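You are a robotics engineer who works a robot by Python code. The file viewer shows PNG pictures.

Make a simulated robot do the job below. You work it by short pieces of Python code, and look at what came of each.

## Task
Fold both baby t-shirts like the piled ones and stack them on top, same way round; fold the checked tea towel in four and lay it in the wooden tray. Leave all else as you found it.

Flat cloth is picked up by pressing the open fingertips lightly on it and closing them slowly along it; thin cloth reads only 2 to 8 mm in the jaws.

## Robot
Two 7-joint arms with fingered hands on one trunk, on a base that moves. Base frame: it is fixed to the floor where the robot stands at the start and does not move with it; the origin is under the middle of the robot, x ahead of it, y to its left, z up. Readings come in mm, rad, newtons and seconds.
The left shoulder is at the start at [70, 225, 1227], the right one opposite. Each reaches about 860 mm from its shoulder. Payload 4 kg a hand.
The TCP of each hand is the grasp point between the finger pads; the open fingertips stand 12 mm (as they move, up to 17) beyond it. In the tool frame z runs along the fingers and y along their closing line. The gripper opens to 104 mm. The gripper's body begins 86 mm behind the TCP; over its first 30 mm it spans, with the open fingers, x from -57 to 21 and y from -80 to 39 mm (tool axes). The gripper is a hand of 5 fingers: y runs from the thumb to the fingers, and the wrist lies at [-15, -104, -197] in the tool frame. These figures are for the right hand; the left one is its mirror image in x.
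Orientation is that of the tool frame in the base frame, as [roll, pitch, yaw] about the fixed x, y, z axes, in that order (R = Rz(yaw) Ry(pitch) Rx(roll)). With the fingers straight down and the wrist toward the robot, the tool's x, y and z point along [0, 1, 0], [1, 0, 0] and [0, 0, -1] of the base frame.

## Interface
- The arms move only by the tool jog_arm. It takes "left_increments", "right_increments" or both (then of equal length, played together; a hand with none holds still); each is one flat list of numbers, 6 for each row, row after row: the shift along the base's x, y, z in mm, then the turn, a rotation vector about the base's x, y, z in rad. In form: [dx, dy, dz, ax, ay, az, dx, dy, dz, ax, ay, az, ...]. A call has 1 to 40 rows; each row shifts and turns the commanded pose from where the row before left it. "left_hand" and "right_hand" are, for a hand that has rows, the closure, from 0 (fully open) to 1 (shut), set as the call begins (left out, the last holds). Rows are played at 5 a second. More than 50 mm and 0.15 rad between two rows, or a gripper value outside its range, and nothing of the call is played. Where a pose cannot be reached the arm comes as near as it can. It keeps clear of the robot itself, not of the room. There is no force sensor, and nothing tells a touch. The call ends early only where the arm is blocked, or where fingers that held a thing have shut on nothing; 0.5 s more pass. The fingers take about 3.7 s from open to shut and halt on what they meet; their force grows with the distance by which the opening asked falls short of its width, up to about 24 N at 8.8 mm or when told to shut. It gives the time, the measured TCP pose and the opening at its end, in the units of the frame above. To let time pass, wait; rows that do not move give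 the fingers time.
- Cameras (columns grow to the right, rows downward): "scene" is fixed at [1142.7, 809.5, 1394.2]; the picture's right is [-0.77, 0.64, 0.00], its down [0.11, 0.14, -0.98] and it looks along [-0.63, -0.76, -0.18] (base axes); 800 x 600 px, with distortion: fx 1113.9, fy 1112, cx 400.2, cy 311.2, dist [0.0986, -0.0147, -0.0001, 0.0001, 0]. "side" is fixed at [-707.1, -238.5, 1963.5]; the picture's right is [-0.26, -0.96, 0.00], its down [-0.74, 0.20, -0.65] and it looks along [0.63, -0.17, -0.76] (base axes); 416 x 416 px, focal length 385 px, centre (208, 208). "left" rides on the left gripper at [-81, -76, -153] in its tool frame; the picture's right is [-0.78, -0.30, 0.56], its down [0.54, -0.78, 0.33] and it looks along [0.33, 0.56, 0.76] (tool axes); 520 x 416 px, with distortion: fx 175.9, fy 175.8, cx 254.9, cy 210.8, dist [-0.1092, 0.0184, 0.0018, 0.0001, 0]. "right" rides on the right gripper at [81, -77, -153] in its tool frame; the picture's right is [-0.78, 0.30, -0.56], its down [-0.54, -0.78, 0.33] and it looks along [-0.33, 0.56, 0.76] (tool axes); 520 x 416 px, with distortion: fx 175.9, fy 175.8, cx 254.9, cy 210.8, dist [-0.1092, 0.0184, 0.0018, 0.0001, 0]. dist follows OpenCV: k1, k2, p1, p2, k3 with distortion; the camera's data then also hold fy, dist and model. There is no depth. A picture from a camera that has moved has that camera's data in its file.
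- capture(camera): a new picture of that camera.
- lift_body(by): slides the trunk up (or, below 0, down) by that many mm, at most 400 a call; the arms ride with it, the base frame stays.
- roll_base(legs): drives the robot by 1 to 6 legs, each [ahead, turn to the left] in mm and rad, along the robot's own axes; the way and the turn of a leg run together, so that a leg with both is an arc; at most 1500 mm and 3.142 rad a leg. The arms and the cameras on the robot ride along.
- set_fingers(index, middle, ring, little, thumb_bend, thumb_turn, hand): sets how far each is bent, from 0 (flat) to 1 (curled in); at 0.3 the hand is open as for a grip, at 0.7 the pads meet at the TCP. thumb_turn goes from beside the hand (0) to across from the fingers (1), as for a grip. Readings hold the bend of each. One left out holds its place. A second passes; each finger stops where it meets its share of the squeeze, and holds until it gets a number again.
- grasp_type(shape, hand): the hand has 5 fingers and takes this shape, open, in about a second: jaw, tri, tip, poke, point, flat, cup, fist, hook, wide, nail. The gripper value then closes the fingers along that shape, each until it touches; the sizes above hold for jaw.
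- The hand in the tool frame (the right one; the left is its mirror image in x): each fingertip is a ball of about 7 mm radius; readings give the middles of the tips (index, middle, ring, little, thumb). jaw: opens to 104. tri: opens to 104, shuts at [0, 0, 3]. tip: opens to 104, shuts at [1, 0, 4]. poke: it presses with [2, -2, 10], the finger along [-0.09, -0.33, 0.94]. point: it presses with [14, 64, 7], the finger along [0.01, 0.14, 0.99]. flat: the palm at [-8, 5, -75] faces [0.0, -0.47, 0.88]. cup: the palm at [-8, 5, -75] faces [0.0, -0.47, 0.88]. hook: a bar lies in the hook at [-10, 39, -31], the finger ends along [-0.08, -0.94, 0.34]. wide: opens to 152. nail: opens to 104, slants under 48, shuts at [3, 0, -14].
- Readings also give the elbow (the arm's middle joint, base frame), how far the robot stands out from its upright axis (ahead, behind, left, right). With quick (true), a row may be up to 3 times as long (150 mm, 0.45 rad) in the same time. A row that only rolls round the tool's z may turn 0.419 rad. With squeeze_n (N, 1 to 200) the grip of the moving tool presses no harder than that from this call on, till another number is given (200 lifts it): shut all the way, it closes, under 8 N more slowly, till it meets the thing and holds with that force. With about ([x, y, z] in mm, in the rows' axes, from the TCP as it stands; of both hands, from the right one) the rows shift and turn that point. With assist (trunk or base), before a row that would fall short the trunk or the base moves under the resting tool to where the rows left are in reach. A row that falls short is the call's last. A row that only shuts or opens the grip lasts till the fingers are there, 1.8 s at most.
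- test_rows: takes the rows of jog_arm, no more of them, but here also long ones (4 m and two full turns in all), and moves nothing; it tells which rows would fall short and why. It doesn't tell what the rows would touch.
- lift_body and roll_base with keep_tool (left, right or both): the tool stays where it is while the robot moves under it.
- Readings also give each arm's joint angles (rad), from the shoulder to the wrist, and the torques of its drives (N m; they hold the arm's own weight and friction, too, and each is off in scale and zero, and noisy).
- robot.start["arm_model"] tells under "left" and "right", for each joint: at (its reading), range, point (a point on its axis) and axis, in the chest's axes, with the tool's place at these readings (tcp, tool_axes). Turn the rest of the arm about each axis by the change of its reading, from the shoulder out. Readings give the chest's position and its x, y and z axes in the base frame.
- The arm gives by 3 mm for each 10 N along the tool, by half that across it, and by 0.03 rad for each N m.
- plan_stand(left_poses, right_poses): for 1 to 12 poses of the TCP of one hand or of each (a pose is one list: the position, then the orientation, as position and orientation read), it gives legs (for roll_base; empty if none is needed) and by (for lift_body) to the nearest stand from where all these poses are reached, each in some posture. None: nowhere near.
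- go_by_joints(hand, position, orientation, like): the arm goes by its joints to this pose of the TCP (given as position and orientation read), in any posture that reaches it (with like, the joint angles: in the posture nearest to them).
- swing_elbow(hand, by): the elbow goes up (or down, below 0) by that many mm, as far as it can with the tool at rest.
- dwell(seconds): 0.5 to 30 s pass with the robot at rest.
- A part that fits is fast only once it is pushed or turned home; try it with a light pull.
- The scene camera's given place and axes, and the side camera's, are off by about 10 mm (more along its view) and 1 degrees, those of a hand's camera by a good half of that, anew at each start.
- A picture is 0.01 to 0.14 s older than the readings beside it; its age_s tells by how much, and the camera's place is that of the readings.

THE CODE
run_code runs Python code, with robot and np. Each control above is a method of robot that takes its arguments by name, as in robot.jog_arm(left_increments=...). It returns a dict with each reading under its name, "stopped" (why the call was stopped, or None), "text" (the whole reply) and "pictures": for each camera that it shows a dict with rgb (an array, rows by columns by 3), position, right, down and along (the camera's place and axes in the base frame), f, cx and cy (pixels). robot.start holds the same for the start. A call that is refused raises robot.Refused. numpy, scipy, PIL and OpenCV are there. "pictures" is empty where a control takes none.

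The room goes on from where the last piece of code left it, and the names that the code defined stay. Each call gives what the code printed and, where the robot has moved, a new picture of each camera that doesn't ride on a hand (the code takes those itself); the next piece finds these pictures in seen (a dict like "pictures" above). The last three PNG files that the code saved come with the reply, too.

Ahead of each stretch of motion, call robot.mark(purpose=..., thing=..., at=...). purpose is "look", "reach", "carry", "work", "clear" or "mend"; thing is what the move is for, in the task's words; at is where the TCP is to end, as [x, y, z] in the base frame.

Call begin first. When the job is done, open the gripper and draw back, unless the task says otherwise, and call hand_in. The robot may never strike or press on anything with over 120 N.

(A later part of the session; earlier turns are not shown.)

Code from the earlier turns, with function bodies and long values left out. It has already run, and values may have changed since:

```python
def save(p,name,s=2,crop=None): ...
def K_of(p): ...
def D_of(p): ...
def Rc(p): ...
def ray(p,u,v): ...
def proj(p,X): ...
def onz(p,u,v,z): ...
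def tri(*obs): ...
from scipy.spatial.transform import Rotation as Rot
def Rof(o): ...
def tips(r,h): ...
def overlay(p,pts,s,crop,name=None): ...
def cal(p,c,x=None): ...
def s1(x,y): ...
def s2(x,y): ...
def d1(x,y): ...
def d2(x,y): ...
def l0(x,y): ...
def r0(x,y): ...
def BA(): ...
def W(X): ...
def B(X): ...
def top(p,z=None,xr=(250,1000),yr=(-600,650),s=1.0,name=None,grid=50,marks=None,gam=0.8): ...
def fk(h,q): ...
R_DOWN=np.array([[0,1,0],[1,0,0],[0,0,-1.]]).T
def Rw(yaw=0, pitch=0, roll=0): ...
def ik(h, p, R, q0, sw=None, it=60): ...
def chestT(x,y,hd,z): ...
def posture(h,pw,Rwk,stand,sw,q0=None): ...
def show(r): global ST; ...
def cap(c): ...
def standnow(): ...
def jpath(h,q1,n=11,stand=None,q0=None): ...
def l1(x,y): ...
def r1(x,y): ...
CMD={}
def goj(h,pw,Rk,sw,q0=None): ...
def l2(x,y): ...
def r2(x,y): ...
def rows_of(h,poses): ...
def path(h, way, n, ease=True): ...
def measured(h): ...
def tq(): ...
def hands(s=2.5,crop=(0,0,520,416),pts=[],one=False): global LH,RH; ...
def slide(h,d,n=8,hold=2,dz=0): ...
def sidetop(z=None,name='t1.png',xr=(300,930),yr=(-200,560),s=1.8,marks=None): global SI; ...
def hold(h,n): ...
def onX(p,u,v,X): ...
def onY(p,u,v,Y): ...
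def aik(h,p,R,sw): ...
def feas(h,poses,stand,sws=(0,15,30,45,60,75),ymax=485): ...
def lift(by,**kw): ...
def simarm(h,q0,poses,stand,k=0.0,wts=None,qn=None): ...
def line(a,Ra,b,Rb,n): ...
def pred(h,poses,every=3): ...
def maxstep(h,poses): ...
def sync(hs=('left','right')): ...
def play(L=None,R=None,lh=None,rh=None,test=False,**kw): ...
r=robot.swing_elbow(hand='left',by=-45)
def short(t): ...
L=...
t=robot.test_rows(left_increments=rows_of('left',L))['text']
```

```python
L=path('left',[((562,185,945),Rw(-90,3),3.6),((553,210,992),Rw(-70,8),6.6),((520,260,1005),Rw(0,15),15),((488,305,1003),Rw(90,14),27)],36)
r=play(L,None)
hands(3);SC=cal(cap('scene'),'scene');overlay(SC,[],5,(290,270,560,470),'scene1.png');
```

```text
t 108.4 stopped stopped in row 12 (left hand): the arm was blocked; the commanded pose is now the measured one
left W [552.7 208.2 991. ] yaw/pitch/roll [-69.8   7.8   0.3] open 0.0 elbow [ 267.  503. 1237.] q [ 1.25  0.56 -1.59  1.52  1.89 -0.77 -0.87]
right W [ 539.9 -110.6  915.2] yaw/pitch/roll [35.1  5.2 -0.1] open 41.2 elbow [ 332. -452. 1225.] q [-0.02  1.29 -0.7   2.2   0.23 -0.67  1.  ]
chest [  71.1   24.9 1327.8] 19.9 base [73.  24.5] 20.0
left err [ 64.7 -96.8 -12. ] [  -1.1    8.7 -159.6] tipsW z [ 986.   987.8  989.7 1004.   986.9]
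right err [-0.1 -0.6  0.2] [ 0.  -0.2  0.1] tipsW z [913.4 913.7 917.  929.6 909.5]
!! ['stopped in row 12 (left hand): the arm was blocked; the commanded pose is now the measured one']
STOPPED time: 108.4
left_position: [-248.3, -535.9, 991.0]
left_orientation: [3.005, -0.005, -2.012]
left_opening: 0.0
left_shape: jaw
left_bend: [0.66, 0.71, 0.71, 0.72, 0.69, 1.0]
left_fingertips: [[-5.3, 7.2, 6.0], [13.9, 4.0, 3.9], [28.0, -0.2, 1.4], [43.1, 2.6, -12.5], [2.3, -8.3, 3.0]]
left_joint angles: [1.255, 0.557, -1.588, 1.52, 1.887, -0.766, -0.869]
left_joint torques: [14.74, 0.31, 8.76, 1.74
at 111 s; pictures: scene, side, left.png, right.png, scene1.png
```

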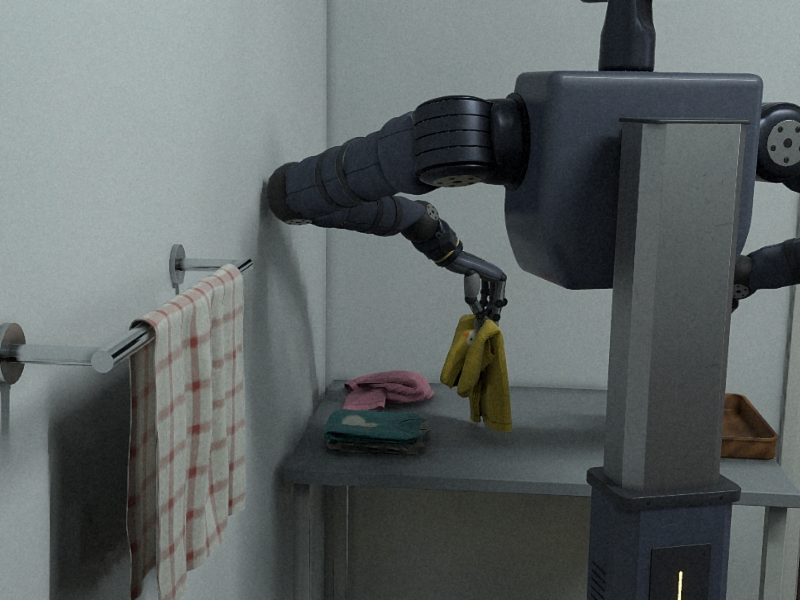

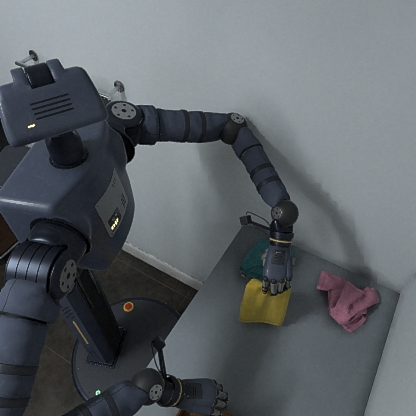

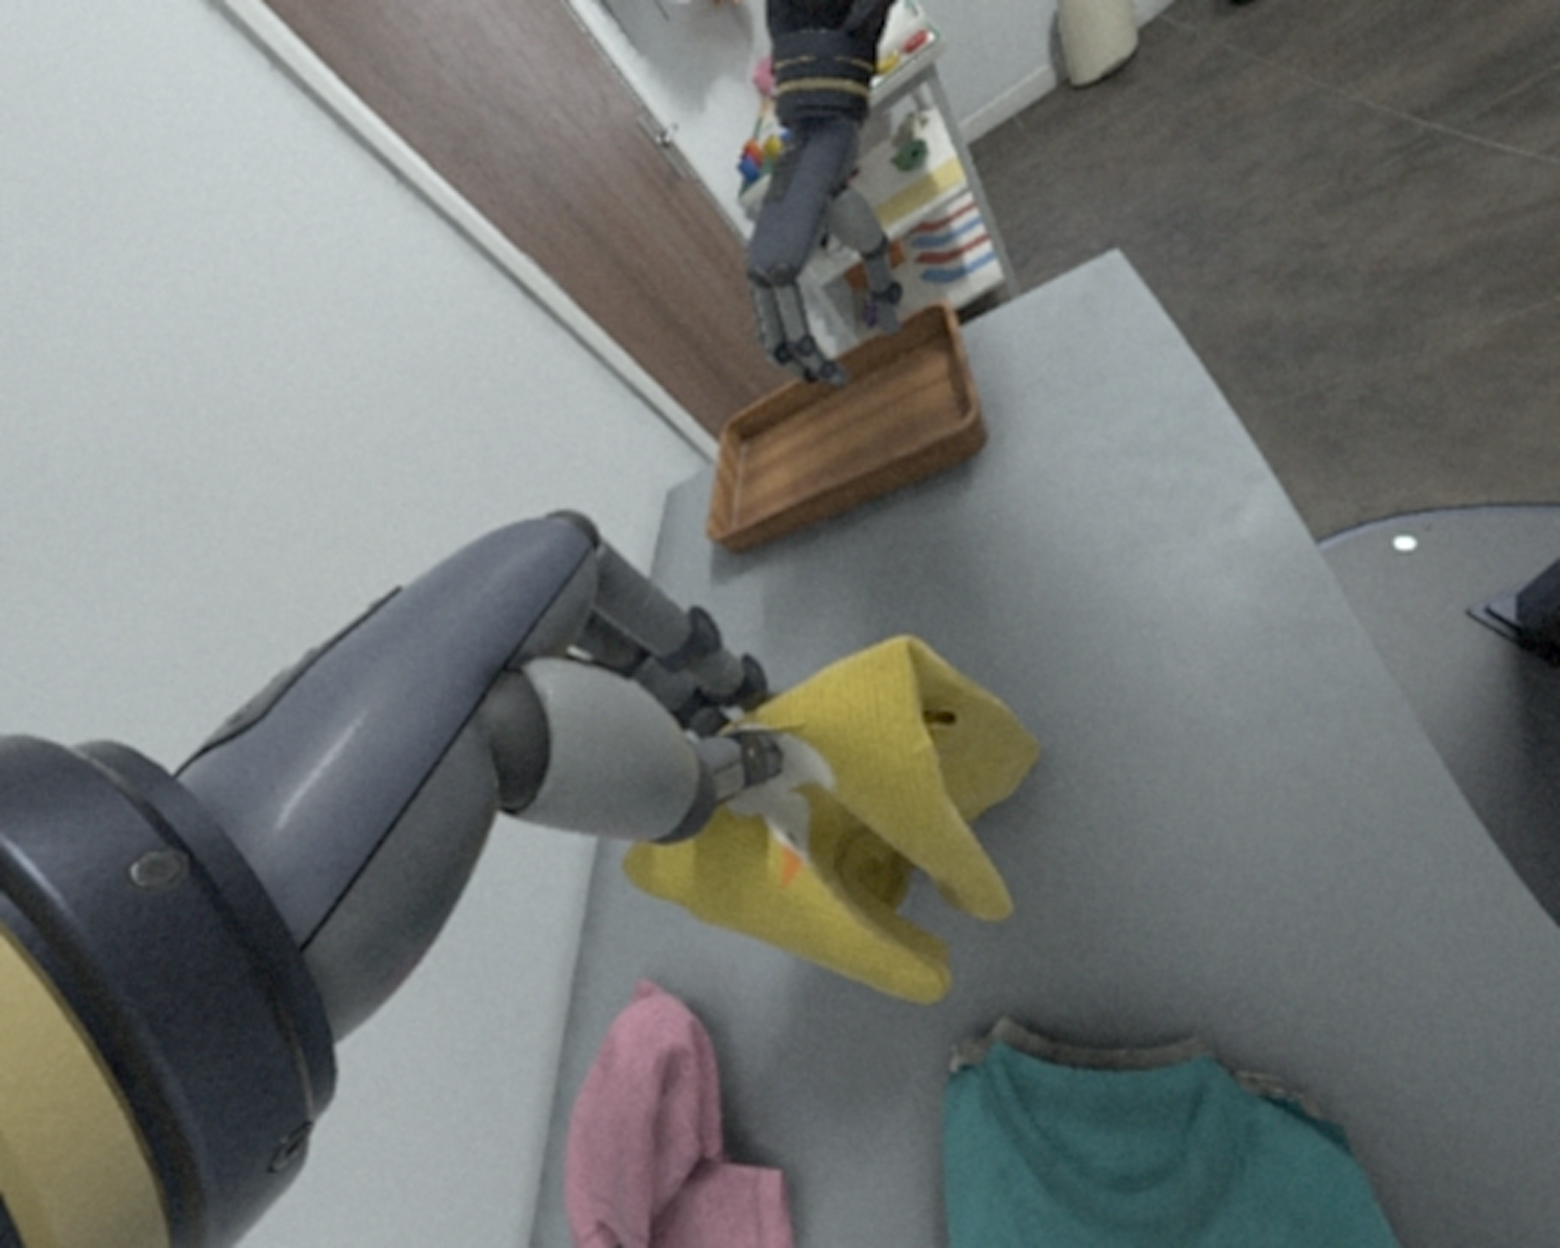

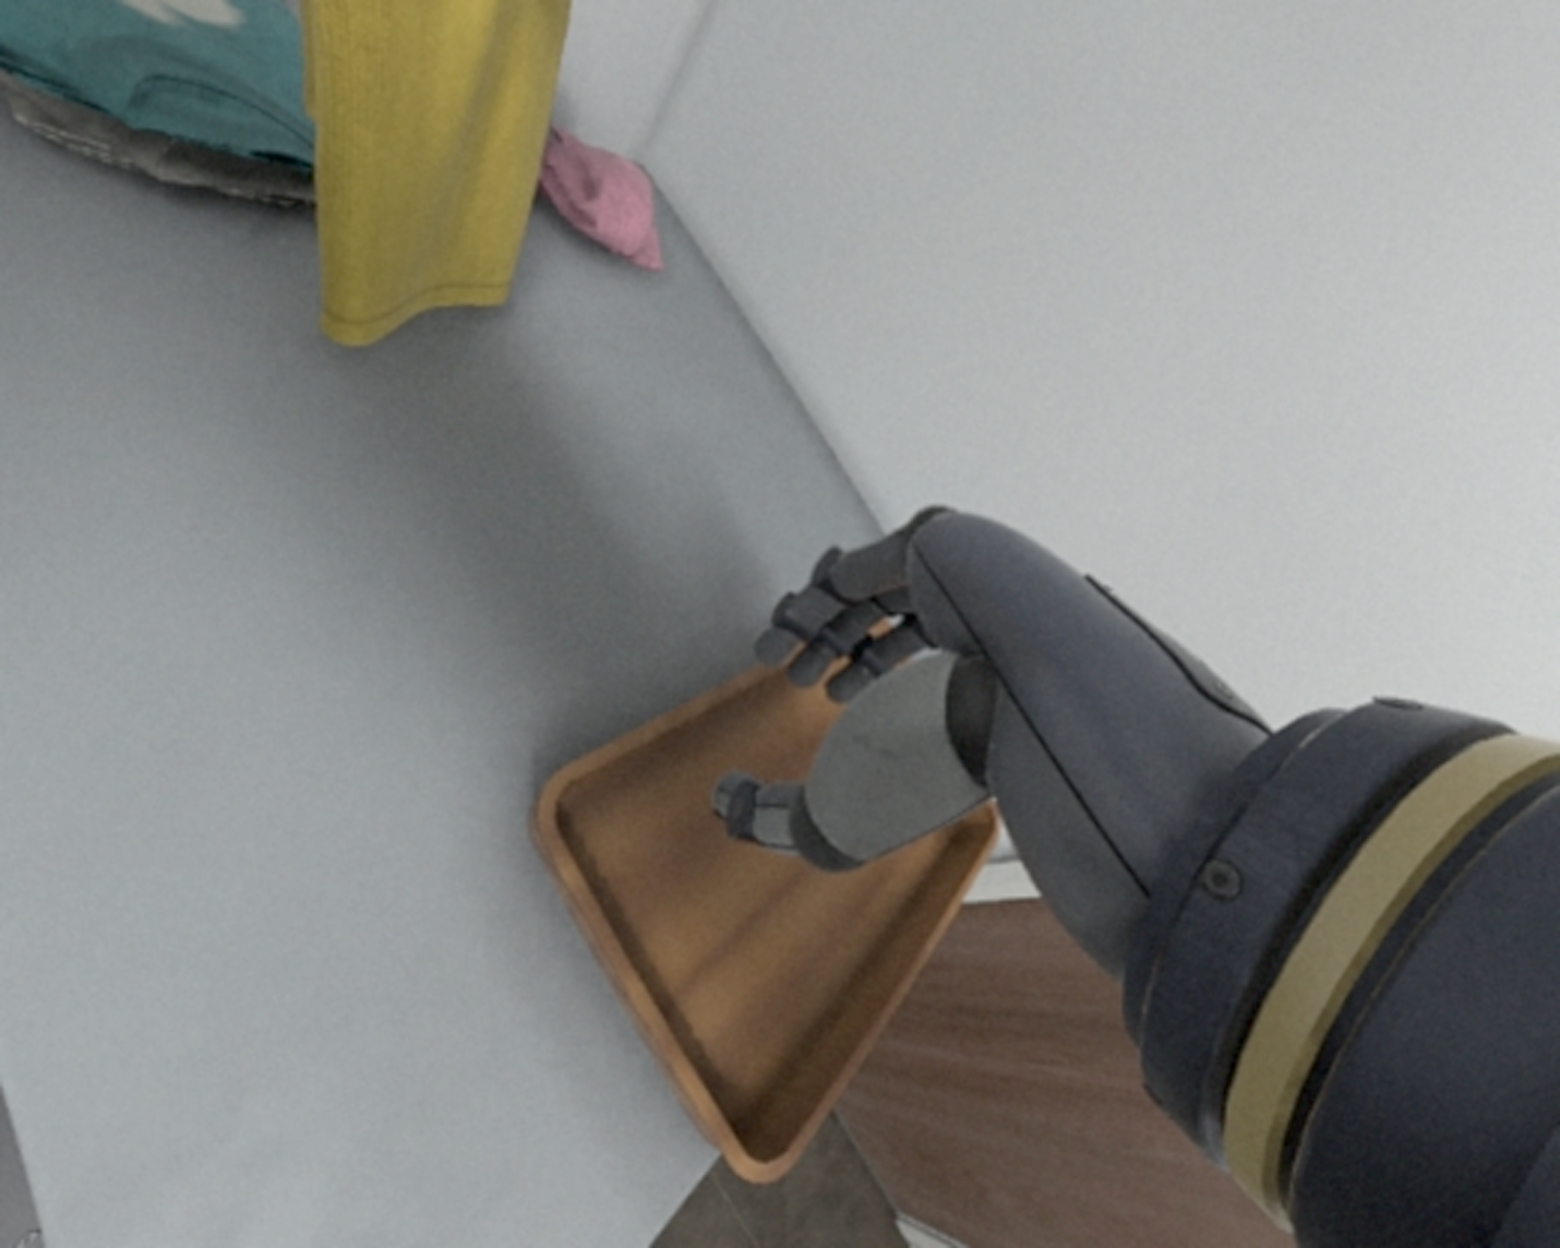

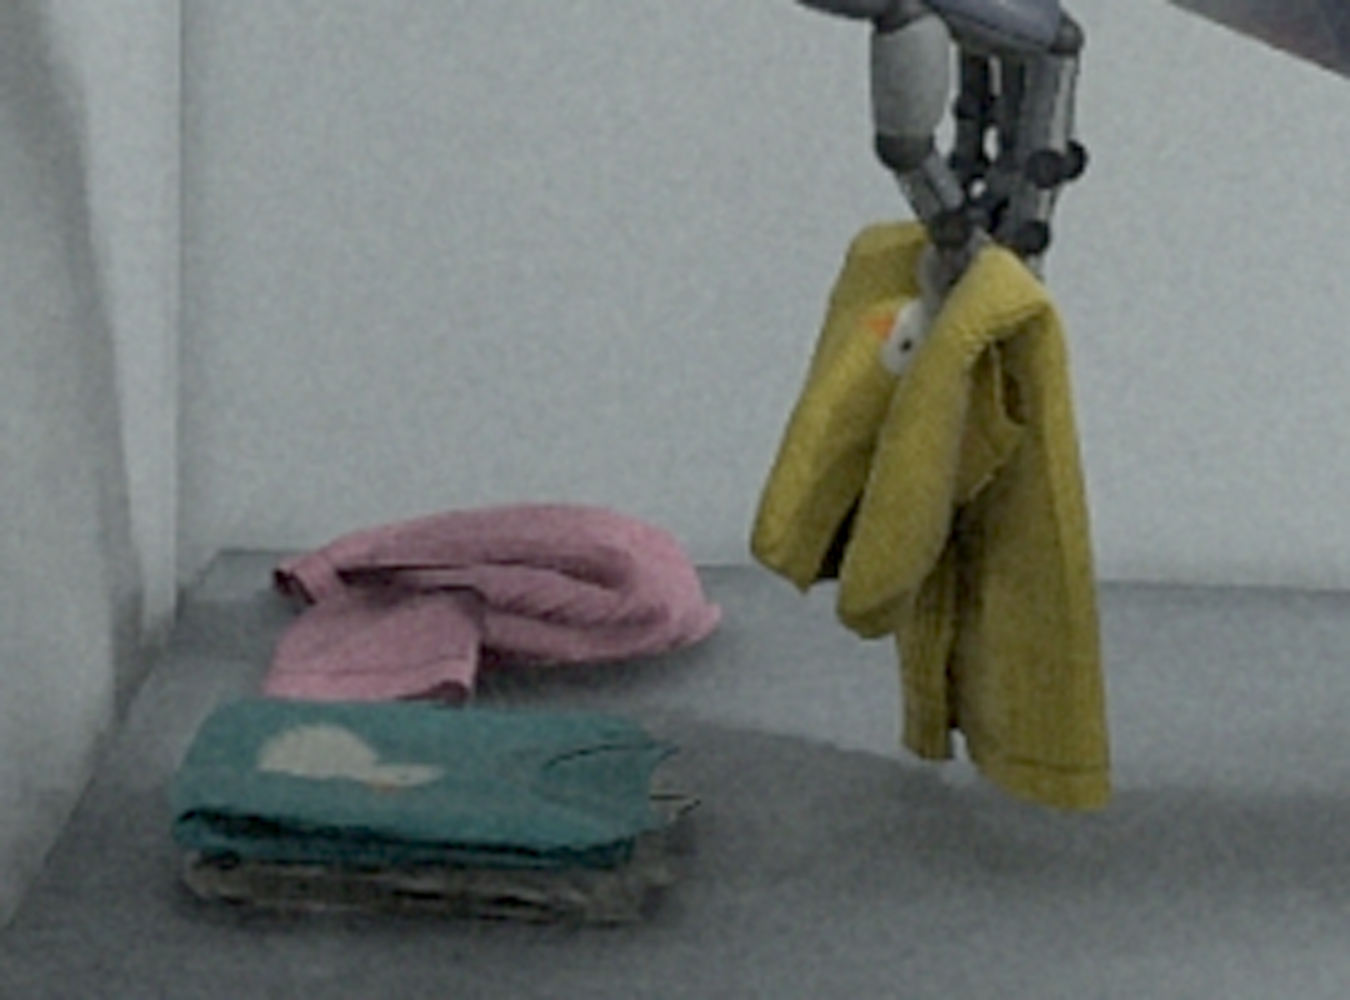

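```python
print(ST['left_joint torques'])
robot.mark(purpose='mend',thing='yellow baby t-shirt',at=ST['left_position'])
r=robot.swing_elbow(hand='left',by=-165);show(r);sync(['left'])
def sp(x,y): return (290+x/5-.5,270+y/5-.5)
print('hem near',onX(SC,*sp(1080,808),490),'hem far',onX(SC,*sp(925,758),610))
print('shoulder near',onX(SC,*sp(870,637),540),'far',onX(SC,*sp(800,590),590),'corner',onX(SC,*sp(1040,300),490))
X,e=tri((SC,*sp(1085,808)),(RH,350/3-.5,345/3-.5),(LH,1038/3-.5,748/3-.5));print(W(X),e)
X,e=tri((SC,*sp(1045,295)),(LH,905/3-.5,640/3-.5));print(W(X),e)
hands(3);SC=cal(cap('scene'),'scene');overlay(SC,[],5,(290,270,560,470),'scene1.png');
```

```text
[14.74, 0.31, 8.76, 1.74, 0.38, 0.77, -0.08]
t 111.5 stopped stopped (left hand): the arm was blocked; the commanded pose is now the measured one
left W [552.4 206.9 990.9] yaw/pitch/roll [-69.9   7.8   0.3] open 0.0 elbow [ 263.  500. 1222.] q [ 1.19  0.55 -1.5   1.52  1.82 -0.82 -0.85]
right W [ 539.9 -110.9  914.6] yaw/pitch/roll [35.1  5.2 -0.1] open 41.2 elbow [ 332. -452. 1224.] q [-0.02  1.29 -0.7   2.2   0.23 -0.67  1.  ]
chest [  71.    24.4 1327.9] 19.8 base [73.  24.5] 19.9
hem near [490.  170.6 811.2] hem far [610.  226.  791.6]
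shoulder near [540.  246.4 856.6] far [590.  273.4 859.8] corner [490.  190.1 992.7]
[498.891 169.257 807.3  ] [1.4, 2.9, 3.6]
[497.305 188.902 992.5  ] [0.7, 0.7]
at 113 s; pictures: scene, side, left.png, right.png, scene1.png
```

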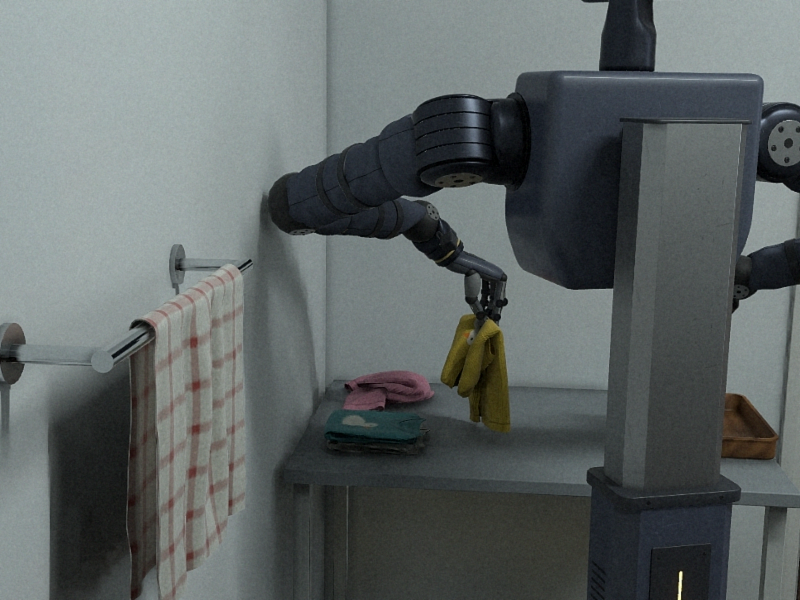

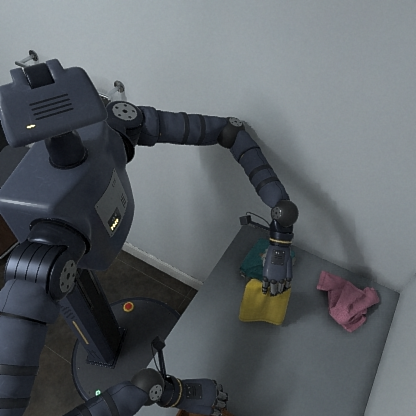

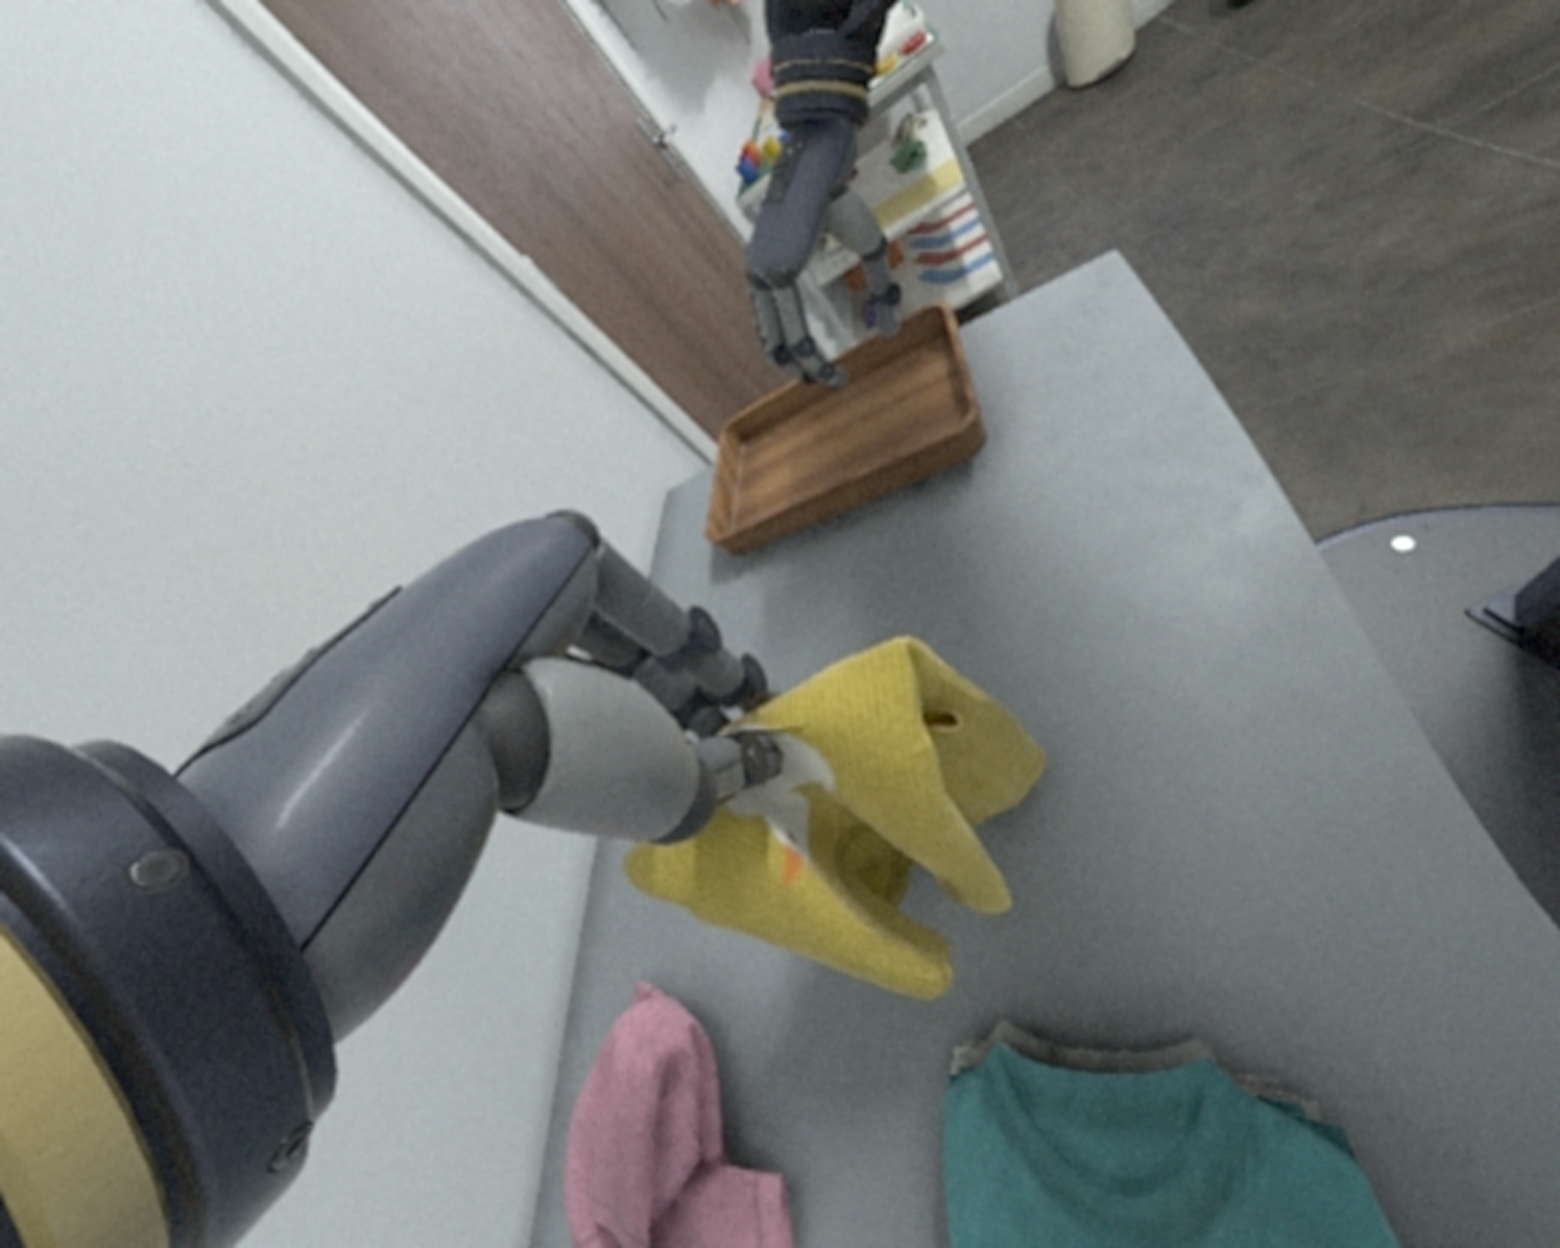

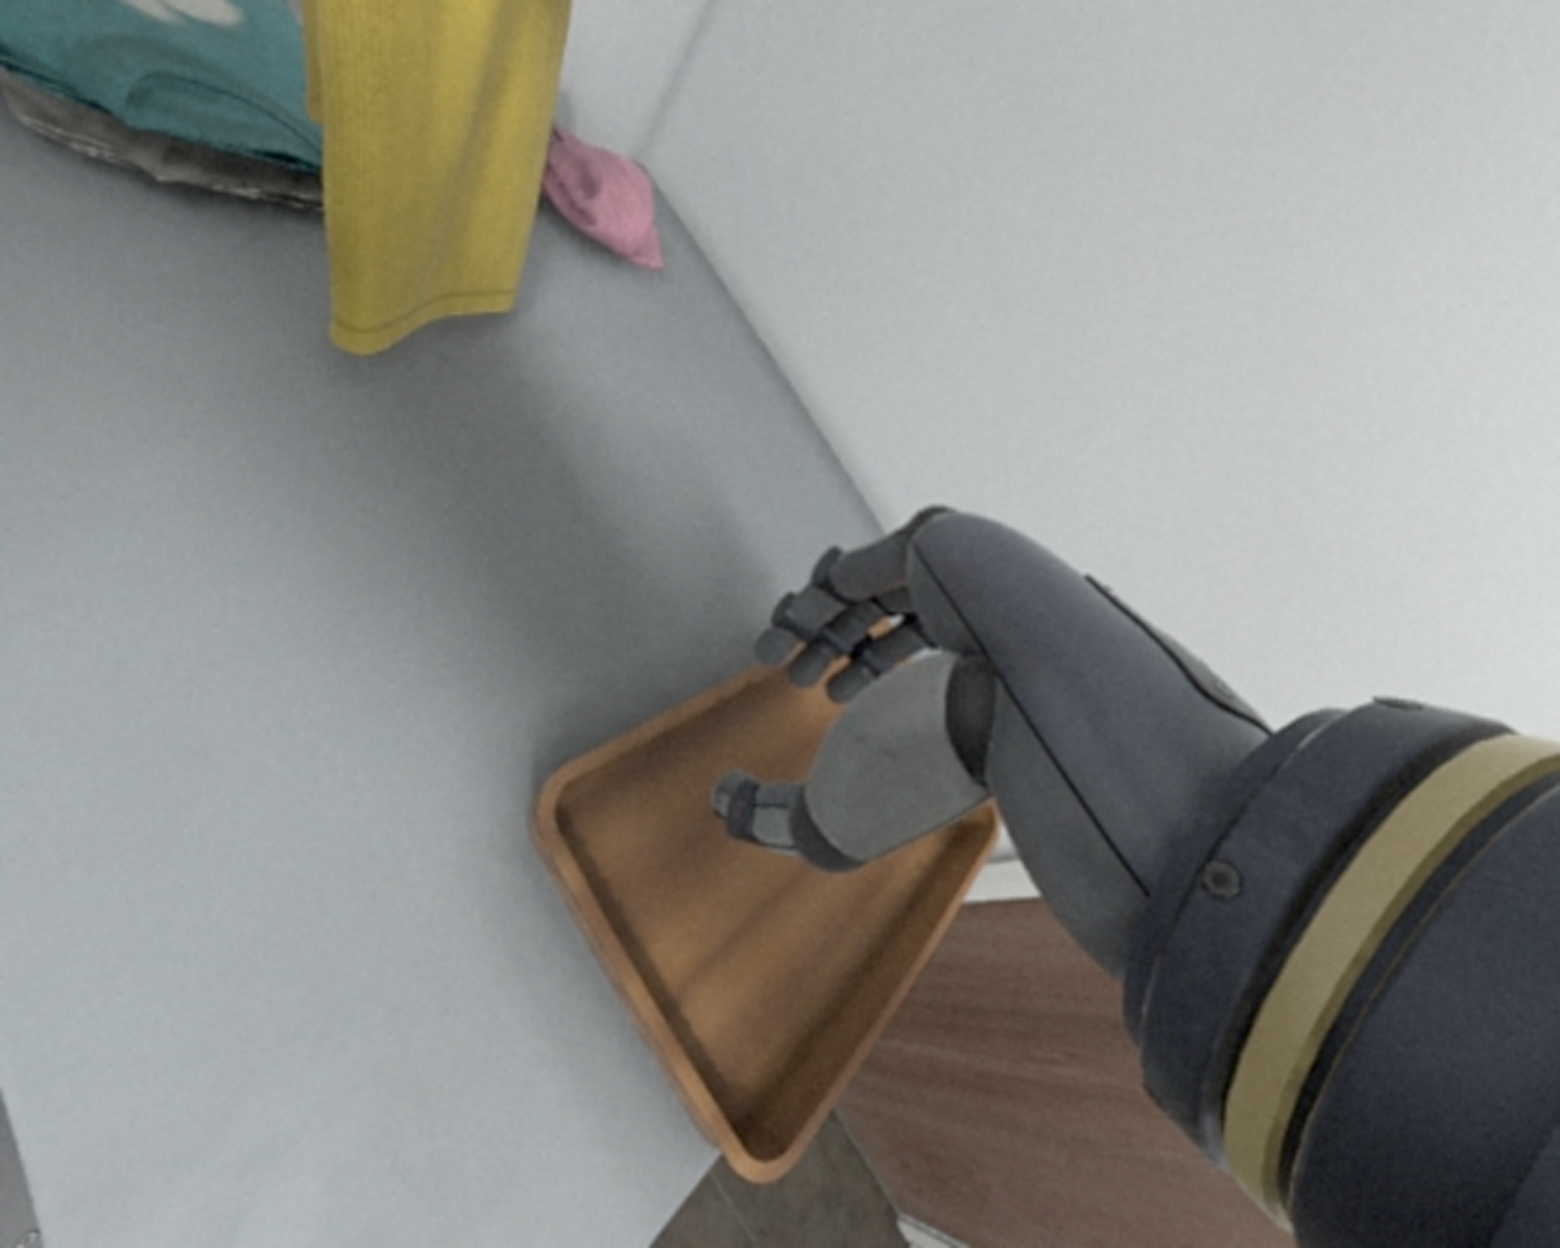

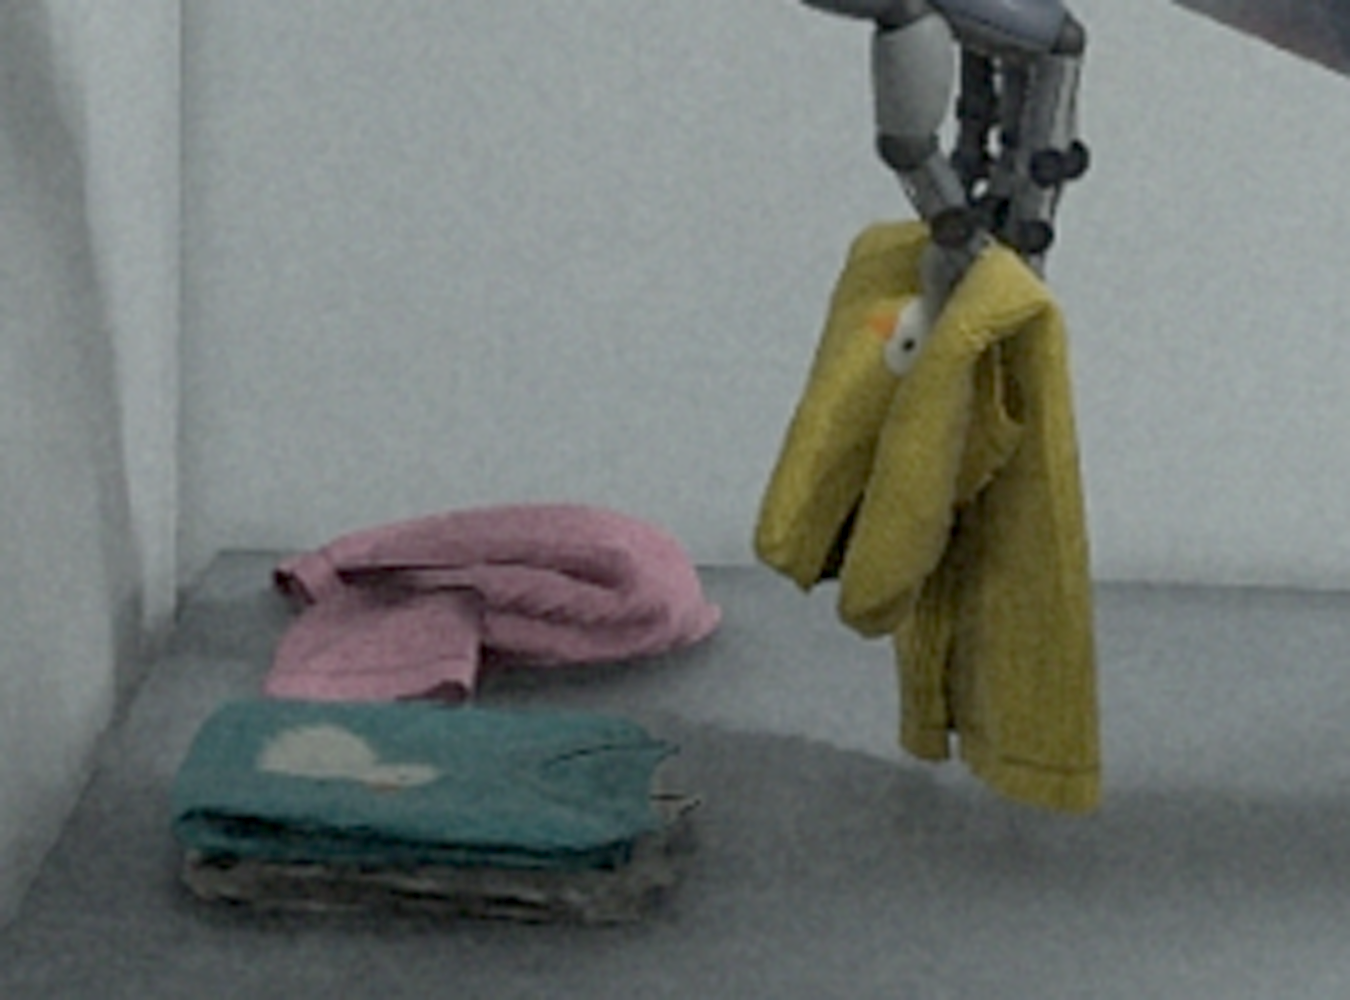

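```python
p,Rk=CMD['left']
L=[(p+np.array([2,-20,3])*(i+1),Rk) for i in range(3)]
pred('left',L,1)
r=play(L,None);tq()
if not r['stopped'] and W(r['left_elbow'])[1]<485:
    r=robot.swing_elbow(hand='left',by=-125);show(r);tq()
```

```text
left 0 [554. 187. 994.] E [ 272.  491. 1223.] [ 1.21  0.52 -1.51  1.53  1.78 -0.8  -0.79]
    left 1 [556. 167. 997.] E [ 282.  482. 1225.] [ 1.22  0.48 -1.53  1.53  1.75 -0.78 -0.73]
    left 2 [ 558.  147. 1000.] E [ 292.  473. 1226.] [ 1.23  0.44 -1.54  1.53  1.72 -0.77 -0.68]
t 113.9 stopped None
left W [558.7 148.1 999.6] yaw/pitch/roll [-69.8   7.7   0.3] open 0.0 elbow [ 291.  473. 1223.] q [ 1.22  0.44 -1.53  1.53  1.71 -0.78 -0.67]
right W [ 540.2 -110.2  915. ] yaw/pitch/roll [35.1  5.2 -0.1] open 41.2 elbow [ 332. -452. 1224.] q [-0.02  1.29 -0.7   2.2   0.23 -0.67  1.  ]
chest [  71.4   25.4 1327.9] 19.8 base [73.1 24.6] 20.0
left err [ 0.2  1.2 -0.3] [0.1 0.  0.1] tipsW z [ 994.6  996.3  998.3 1012.6  995.5]
right err [ 0.2 -0.2  0. ] [ 0.  -0.2  0.1] tipsW z [913.2 913.5 916.8 929.4 909.3]
tq [14.22, -0.48, 9.16, 2.52, 0.32, 1.05, 0.03] [5.05, 9.88, 5.49, 3.61, -0.42, 0.44, -0.04]
t 115.6 stopped None
left W [558.5 147.7 999.9] yaw/pitch/roll [-69.8   7.8   0.2] open 0.0 elbow [ 254.  400. 1099.] q [ 0.74  0.24 -0.81  1.53  1.22 -1.3  -0.74]
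right W [ 540.  -110.2  915.1] yaw/pitch/roll [35.1  5.2 -0.1] open 41.2 elbow [ 332. -452. 1225.] q [-0.02  1.29 -0.7   2.19  0.23 -0.67  1.  ]
chest [  71.1   25.4 1328.6] 19.8 base [73.1 24.6] 20.0
tq [13.41, -1.32, 5.17, 6.18, 0.45, 1.09, 0.05] [4.63, 9.27, 5.54, 3.55, -0.46, 0.41, -0.02]
at 116 s; pictures: scene, side
```

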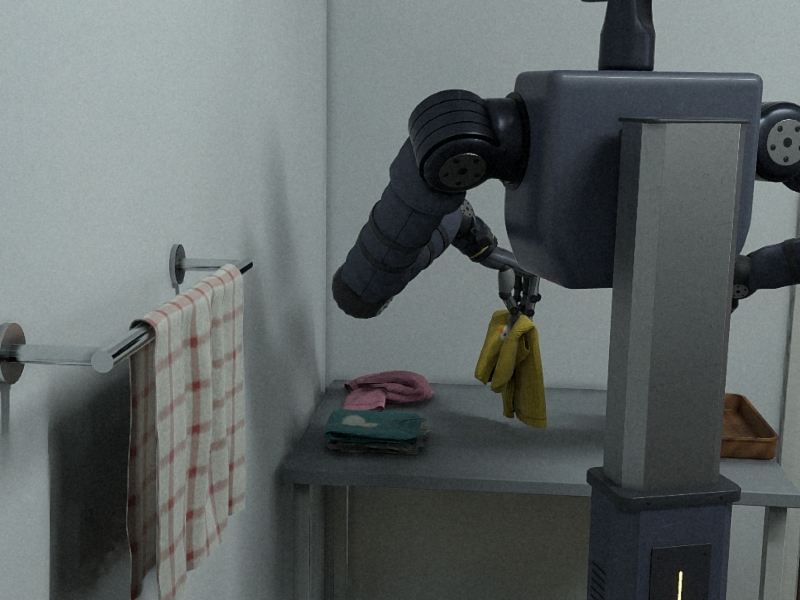

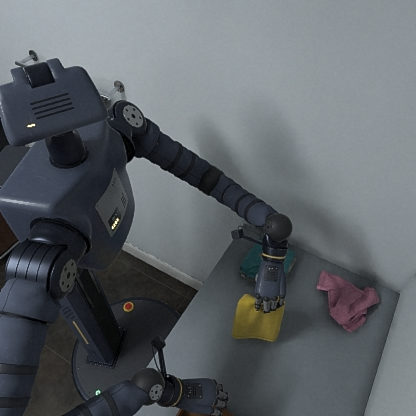

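```python
def jpath2(h,q1,n=9,stand=None,q0=None):
    c,Rc_=chestT(*(stand or standnow()));q0=np.array(ST[h+'_joint angles']) if q0 is None else q0
    for s in np.linspace(0,1,n):
        t,R,ps,_=fk(h,q0+(q1-q0)*s);e=Rot.from_matrix(Rc_@R@R_DOWN.T).as_euler('xyz',degrees=True)
        print('  ',round(s,2),'tcp',(c+Rc_@t).round(0),'ypr',np.array([e[2],-e[1],e[0]]).round(0),'wrist',(c+Rc_@ps[5]).round(0),'elbow',(c+Rc_@ps[3]).round(0))
stn=standnow()
for dz in(0,40,70):
  s_=stn[:3]+(stn[3]+dz,)
  for pit in(14,22):
    for sw in(0,10,20,30):
        q,e,E,Ec,_=posture('left',(488,310,1025),Rw(90,pit),s_,sw,[.3,-.1,-.4,1.8,-.8,-1.7,1.2]);print(dz,pit,sw,q.round(2),round(e,1),E.round(0),Ec.round(0))
```

```text
0 14 0 [ 0.29 -0.36 -0.43  1.73 -1.22 -1.95  1.14] 0.0 [ 202.  179. 1041.] [ 175.  100. -287.]
0 14 10 [ 0.35 -0.25 -0.53  1.73 -1.08 -2.01  1.2 ] 14.4 [ 210.  218. 1037.] [ 196.  134. -292.]
0 14 20 [ 0.43 -0.14 -0.64  1.73 -0.93 -2.01  1.28] 38.2 [ 221.  256. 1040.] [ 220.  166. -289.]
0 14 30 [ 0.52 -0.05 -0.76  1.74 -0.75 -2.01  1.4 ] 56.8 [ 235.  292. 1050.] [ 245.  195. -279.]
0 22 0 [ 0.24 -0.4  -0.45  1.67 -1.37 -1.87  1.17] 0.0 [ 191.  164. 1041.] [ 160.   90. -288.]
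0 22 10 [ 0.31 -0.29 -0.55  1.67 -1.25 -2.    1.21] 0.0 [ 200.  202. 1035.] [ 181.  122. -294.]
0 22 20 [ 0.38 -0.18 -0.66  1.67 -1.11 -2.01  1.27] 23.6 [ 211.  239. 1036.] [ 205.  153. -293.]
0 22 30 [ 0.47 -0.09 -0.78  1.67 -0.95 -2.01  1.35] 45.8 [ 226.  274. 1043.] [ 230.  181. -285.]
40 14 0 [ 0.23 -0.36 -0.4   1.67 -1.2  -1.87  1.23] 0.0 [ 185.  174. 1075.] [ 158.  101. -293.]
40 14 10 [ 0.29 -0.25 -0.51  1.67 -1.07 -1.99  1.29] 0.0 [ 192.  212. 1069.] [ 177.  134. -299.]
40 14 20 [ 0.36 -0.14 -0.62  1.67 -0.92 -2.01  1.37] 18.8 [ 201.  249. 1070.] [ 198.  166. -299.]
40 14 30 [ 0.44 -0.05 -0.74  1.67 -0.75 -2.01  1.48] 38.1 [ 214.  285. 1077.] [ 223.  196. -291.]
40 22 0 [ 0.19 -0.4  -0.42  1.6  -1.36 -1.8   1.28] 0.0 [ 177.  160. 1076.] [ 145.   91. -292.]
40 22 10 [ 0.25 -0.29 -0.52  1.6  -1.24 -1.92  1.31] 0.0 [ 184.  196. 1069.] [ 164.  122. -299.]
40 22 20 [ 0.32 -0.19 -0.63  1.6  -1.1  -2.01  1.37] 6.7 [ 194.  232. 1068.] [ 186.  153. -301.]
40 22 30 [ 0.4  -0.09 -0.75  1.6  -0.94 -2.01  1.45] 28.8 [ 208.  267. 1073.] [ 210.  181. -296.]
70 14 0 [ 0.2  -0.36 -0.38  1.61 -1.19 -1.8   1.3 ] 0.0 [ 176.  171. 1102.] [ 148.  101. -296.]
70 14 10 [ 0.25 -0.25 -0.49  1.61 -1.06 -1.92  1.36] 0.0 [ 181.  207. 1096.] [ 165.  134. -303.]
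70 14 20 [ 0.31 -0.15 -0.6   1.61 -0.91 -2.01  1.44] 4.0 [ 190.  244. 1095.] [ 186.  165. -304.]
70 14 30 [ 0.39 -0.05 -0.72  1.61 -0.75 -2.01  1.54] 23.2 [ 201.  280. 1100.] [ 209.  195. -298.]
70 22 0 [ 0.16 -0.4  -0.39  1.54 -1.36 -1.74  1.36] 0.0 [ 170.  158. 1104.] [ 138.   91. -294.]
70 22 10 [ 0.22 -0.29 -0.5   1.54 -1.23 -1.86  1.39] 0.0 [ 176.  193. 1097.] [ 155.  122. -302.]
70 22 20 [ 0.28 -0.19 -0.62  1.54 -1.09 -1.98  1.45] 0.0 [ 185.  228. 1094.] [ 175.  152. -304.]
70 22 30 [ 0.36 -0.1  -0.74  1.54 -0.93 -2.01  1.52] 15.5 [ 197.  261. 1098.] [ 198.  179. -301.]
at 116 s; pictures: none, as the robot has not moved
```

```python
s_=stn[:3]+(stn[3]+90,)
for sw in(12,20):
    q,e,E,Ec,_=posture('left',(488,312,1025),Rw(90,15),s_,sw,[.3,-.1,-.4,1.8,-.8,-1.7,1.2]);print(q.round(2),e);jpath2('left',q,9,s_)
for pw,pit in [((487,380,985),15),((487,450,920),18),((487,485,860),20),((487,455,850),12)]:
    print(pw,[ (sw,posture('left',pw,Rw(90,pit),s_,sw,q)[0].round(2)[[1,3,5]].tolist()) for sw in(10,30,60)])
```

```text
[ 0.24 -0.23 -0.5   1.56 -1.05 -1.89  1.42] 0.003174852831023145
   0.0 tcp [ 559.  147. 1091.] ypr [-70.   8.   0.] wrist [ 527.  275. 1272.] elbow [ 254.  399. 1189.]
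   0.12 tcp [ 560.  161. 1060.] ypr [-55.  -1.  -3.] wrist [ 522.  257. 1259.] elbow [ 249.  377. 1173.]
   0.25 tcp [ 560.  177. 1037.] ypr [-38.  -9.  -2.] wrist [ 516.  240. 1247.] elbow [ 242.  355. 1159.]
   0.38 tcp [ 559.  195. 1020.] ypr [-18. -13.   1.] wrist [ 510.  224. 1236.] elbow [ 233.  331. 1146.]
   0.5 tcp [ 556.  216. 1008.] ypr [  4. -14.   5.] wrist [ 504.  209. 1226.] elbow [ 223.  308. 1135.]
   0.62 tcp [ 548.  239. 1003.] ypr [ 26. -11.   9.] wrist [ 497.  195. 1216.] elbow [ 213.  284. 1126.]
   0.75 tcp [ 535.  263. 1003.] ypr [48. -4. 10.] wrist [ 489.  183. 1207.] elbow [ 201.  260. 1120.]
   0.88 tcp [ 515.  288. 1010.] ypr [69.  5.  7.] wrist [ 481.  171. 1197.] elbow [ 189.  235. 1115.]
   1.0 tcp [ 488.  312. 1025.] ypr [90. 15.  0.] wrist [ 473.  160. 1189.] elbow [ 176.  211. 1113.]
[ 0.29 -0.15 -0.59  1.56 -0.93 -1.97  1.48] 0.0051909839576183
   0.0 tcp [ 559.  147. 1091.] ypr [-70.   8.   0.] wrist [ 527.  275. 1272.] elbow [ 254.  399. 1189.]
   0.12 tcp [ 555.  164. 1059.] ypr [-55.  -2.  -3.] wrist [ 522.  258. 1258.] elbow [ 249.  380. 1175.]
   0.25 tcp [ 552.  182. 1034.] ypr [-38. -11.  -3.] wrist [ 516.  242. 1246.] elbow [ 242.  361. 1161.]
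   0.38 tcp [ 548.  201. 1016.] ypr [-18. -16.   1.] wrist [ 510.  227. 1235.] elbow [ 234.  342. 1149.]
   0.5 tcp [ 544.  221. 1004.] ypr [  4. -17.   6.] wrist [ 503.  212. 1224.] elbow [ 225.  322. 1139.]
   0.62 tcp [536. 243. 999.] ypr [ 26. -13.  11.] wrist [ 496.  198. 1214.] elbow [ 216.  302. 1130.]
   0.75 tcp [ 526.  266. 1000.] ypr [48. -5. 12.] wrist [ 489.  185. 1205.] elbow [ 205.  281. 1122.]
   0.88 tcp [ 510.  290. 1009.] ypr [69.  5.  9.] wrist [ 481.  172. 1196.] elbow [ 194.  261. 1116.]
   1.0 tcp [ 488.  312. 1025.] ypr [90. 15.  0.] wrist [ 473.  160. 1189.] elbow [ 183.  240. 1112.]
(487, 380, 985) [(10, [-0.15, 1.51, -1.72]), (30, [0.05, 1.51, -1.9]), (60, [0.29, 1.51, -2.01])]
(487, 450, 920) [(10, [-0.07, 1.28, -1.49]), (30, [0.11, 1.28, -1.65]), (60, [0.33, 1.28, -1.79])]
(487, 485, 860) [(10, [-0.05, 0.98, -1.32]), (30, [0.1, 0.98, -1.45]), (60, [0.27, 0.98, -1.57])]
(487, 455, 850) [(10, [-0.06, 1.05, -1.34]), (30, [0.1, 1.05, -1.46]), (60, [0.28, 1.05, -1.56])]
at 116 s; pictures: none, as the robot has not moved
```

```python
robot.mark(purpose='carry',thing='yellow baby t-shirt',at=B([487,458,850]).tolist())
lift(90)
goj('left',(488,312,1038),Rw(90,15),14,[.3,-.1,-.4,1.8,-.8,-1.7,1.2])
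hands(3);SC=cal(cap('scene'),'scene');overlay(SC,[],5,(290,270,560,470),'scene1.png');
```

```text
t 117.5 stopped None
left W [ 558.3  147.7 1089. ] yaw/pitch/roll [-69.8   7.8   0.3] open 0.0 elbow [ 254.  400. 1188.] q [ 0.74  0.24 -0.81  1.54  1.22 -1.3  -0.74]
right W [ 540.3 -110.5 1004.4] yaw/pitch/roll [35.1  5.1 -0.1] open 41.2 elbow [ 331. -453. 1314.] q [-0.02  1.29 -0.7   2.2   0.23 -0.67  1.  ]
chest [  71.5   25.5 1417. ] 19.8 base [73.1 24.6] 19.9
Traceback (most recent call last):
  File "code58", line 4, in <module>
    goj('left',(488,312,1038),Rw(90,15),14,[.3,-.1,-.4,1.8,-.8,-1.7,1.2])
    ~~~^^^^^^^^^^^^^^^^^^^^^^^^^^^^^^^^^^^^^^^^^^^^^^^^^^^^^^^^^^^^^^^^^^
  File "code12", line 5, in goj
    r=robot.go_by_joints(hand=h,position=B(pw).tolist(),orientation=Rot.from_matrix(RW@Rk).as_euler('xyz').tolist(),like=q.tolist())
Refused: it found no way there; nothing moved
at 118 s; pictures: scene, side
```

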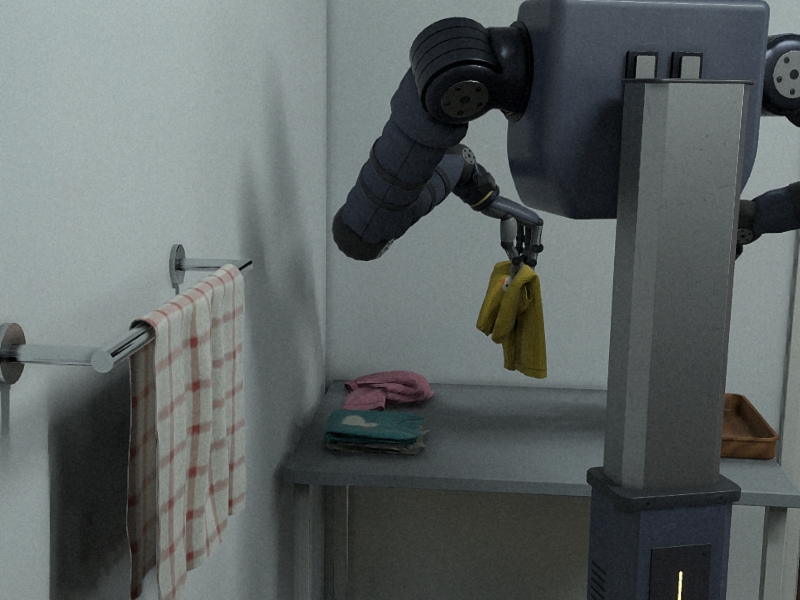

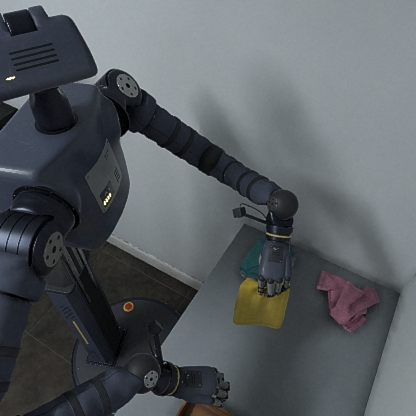

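```python
stn=standnow();q0=[.3,-.1,-.4,1.8,-.8,-1.7,1.2]
for pw,yaw,pit,rol in [((488,320,1030),90,10,-20),((488,320,1030),90,0,-20),((488,320,1030),70,10,-10),((488,320,1030),70,15,0),((488,320,1030),80,10,-15),((488,320,1030),60,15,0),((487,385,985),85,10,-10),((487,385,985),90,10,0),((487,450,920),90,15,0)]:
    print(pw,yaw,pit,rol)
    for sw in(25,35,45):
        q,e,E,Ec,_=posture('left',pw,Rw(yaw,pit,rol),stn,sw,q0);print('   ',sw,q.round(2),round(e,1),E.round(0),Ec.round(0))
```

```text
(488, 320, 1030) 90 10 -20
    25 [ 0.15  0.01 -0.63  1.84 -0.81 -1.77  1.69] 0.0 [ 125.  274. 1093.] [ 134.  215. -324.]
    35 [ 0.23  0.11 -0.74  1.84 -0.68 -1.87  1.8 ] 0.0 [ 138.  313. 1100.] [ 160.  248. -317.]
    45 [ 0.33  0.2  -0.87  1.84 -0.54 -1.95  1.92] 0.0 [ 154.  350. 1113.] [ 188.  277. -304.]
(488, 320, 1030) 90 0 -20
    25 [ 0.18  0.06 -0.58  1.9  -0.57 -1.82  1.72] 0.0 [ 129.  296. 1096.] [ 146.  235. -321.]
    35 [ 0.27  0.17 -0.7   1.9  -0.44 -1.89  1.86] 0.0 [ 140.  337. 1105.] [ 171.  269. -312.]
    45 [ 0.36  0.27 -0.83  1.9  -0.3  -1.94  2.  ] 0.0 [ 155.  374. 1121.] [ 197.  300. -296.]
(488, 320, 1030) 70 10 -10
    25 [ 0.14  0.06 -0.59  1.91 -0.67 -1.68  1.33] 0.0 [ 116.  290. 1092.] [ 131.  234. -325.]
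    35 [ 0.22  0.17 -0.71  1.91 -0.56 -1.76  1.45] 0.0 [ 128.  331. 1101.] [ 156.  268. -316.]
    45 [ 0.32  0.27 -0.84  1.91 -0.44 -1.83  1.59] 0.0 [ 143.  369. 1116.] [ 184.  298. -301.]
(488, 320, 1030) 70 15 0
    25 [ 0.19 -0.01 -0.63  1.79 -0.82 -1.78  1.25] 0.0 [ 141.  273. 1097.] [ 149.  209. -320.]
    35 [ 0.28  0.09 -0.75  1.79 -0.69 -1.88  1.35] 0.0 [ 154.  311. 1104.] [ 175.  241. -313.]
    45 [ 0.37  0.18 -0.88  1.79 -0.55 -1.96  1.47] 0.0 [ 170.  347. 1117.] [ 202.  269. -300.]
(488, 320, 1030) 80 10 -15
    25 [ 0.14  0.04 -0.61  1.88 -0.74 -1.72  1.51] 0.0 [ 119.  282. 1093.] [ 132.  225. -324.]
    35 [ 0.22  0.14 -0.72  1.88 -0.62 -1.81  1.63] 0.0 [ 132.  323. 1100.] [ 158.  259. -317.]
    45 [ 0.32  0.24 -0.85  1.88 -0.49 -1.89  1.76] 0.0 [ 148.  360. 1114.] [ 185.  289. -303.]
(488, 320, 1030) 60 15 0
    25 [ 0.13  0.03 -0.61  1.88 -0.77 -1.65  1.12] 0.0 [ 118.  281. 1092.] [ 130.  224. -325.]
    35 [ 0.22  0.14 -0.73  1.88 -0.66 -1.74  1.24] 0.0 [ 131.  321. 1100.] [ 156.  258. -317.]
    45 [ 0.32  0.24 -0.85  1.88 -0.53 -1.82  1.36] 0.0 [ 147.  358. 1113.] [ 184.  287. -304.]
(487, 385, 985) 85 10 -10
    25 [ 0.19  0.1  -0.51  1.71 -0.66 -1.68  1.56] 0.0 [ 126.  309. 1097.] [ 148.  248. -320.]
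    35 [ 0.26  0.2  -0.64  1.71 -0.53 -1.76  1.67] 0.0 [ 134.  346. 1106.] [ 168.  281. -311.]
    45 [ 0.34  0.3  -0.78  1.71 -0.4  -1.82  1.8 ] 0.0 [ 145.  382. 1121.] [ 190.  310. -296.]
(487, 385, 985) 90 10 0
    25 [ 0.32  0.04 -0.53  1.55 -0.65 -1.87  1.53] 0.0 [ 171.  305. 1109.] [ 189.  229. -308.]
    35 [ 0.38  0.14 -0.67  1.55 -0.49 -1.94  1.64] 0.0 [ 178.  340. 1118.] [ 207.  259. -299.]
    45 [ 0.46  0.23 -0.81  1.55 -0.32 -1.99  1.77] 0.0 [ 188.  371. 1133.] [ 227.  286. -284.]
(487, 450, 920) 90 15 0
    25 [ 0.3   0.09 -0.47  1.32 -0.69 -1.62  1.63] 0.0 [ 163.  319. 1108.] [ 186.  245. -309.]
    35 [ 0.36  0.17 -0.62  1.32 -0.55 -1.69  1.72] 0.0 [ 167.  348. 1117.] [ 200.  271. -300.]
    45 [ 0.43  0.25 -0.77  1.32 -0.4  -1.74  1.82] 0.0 [ 175.  376. 1129.] [ 216.  295. -288.]
at 118 s; pictures: none, as the robot has not moved
```

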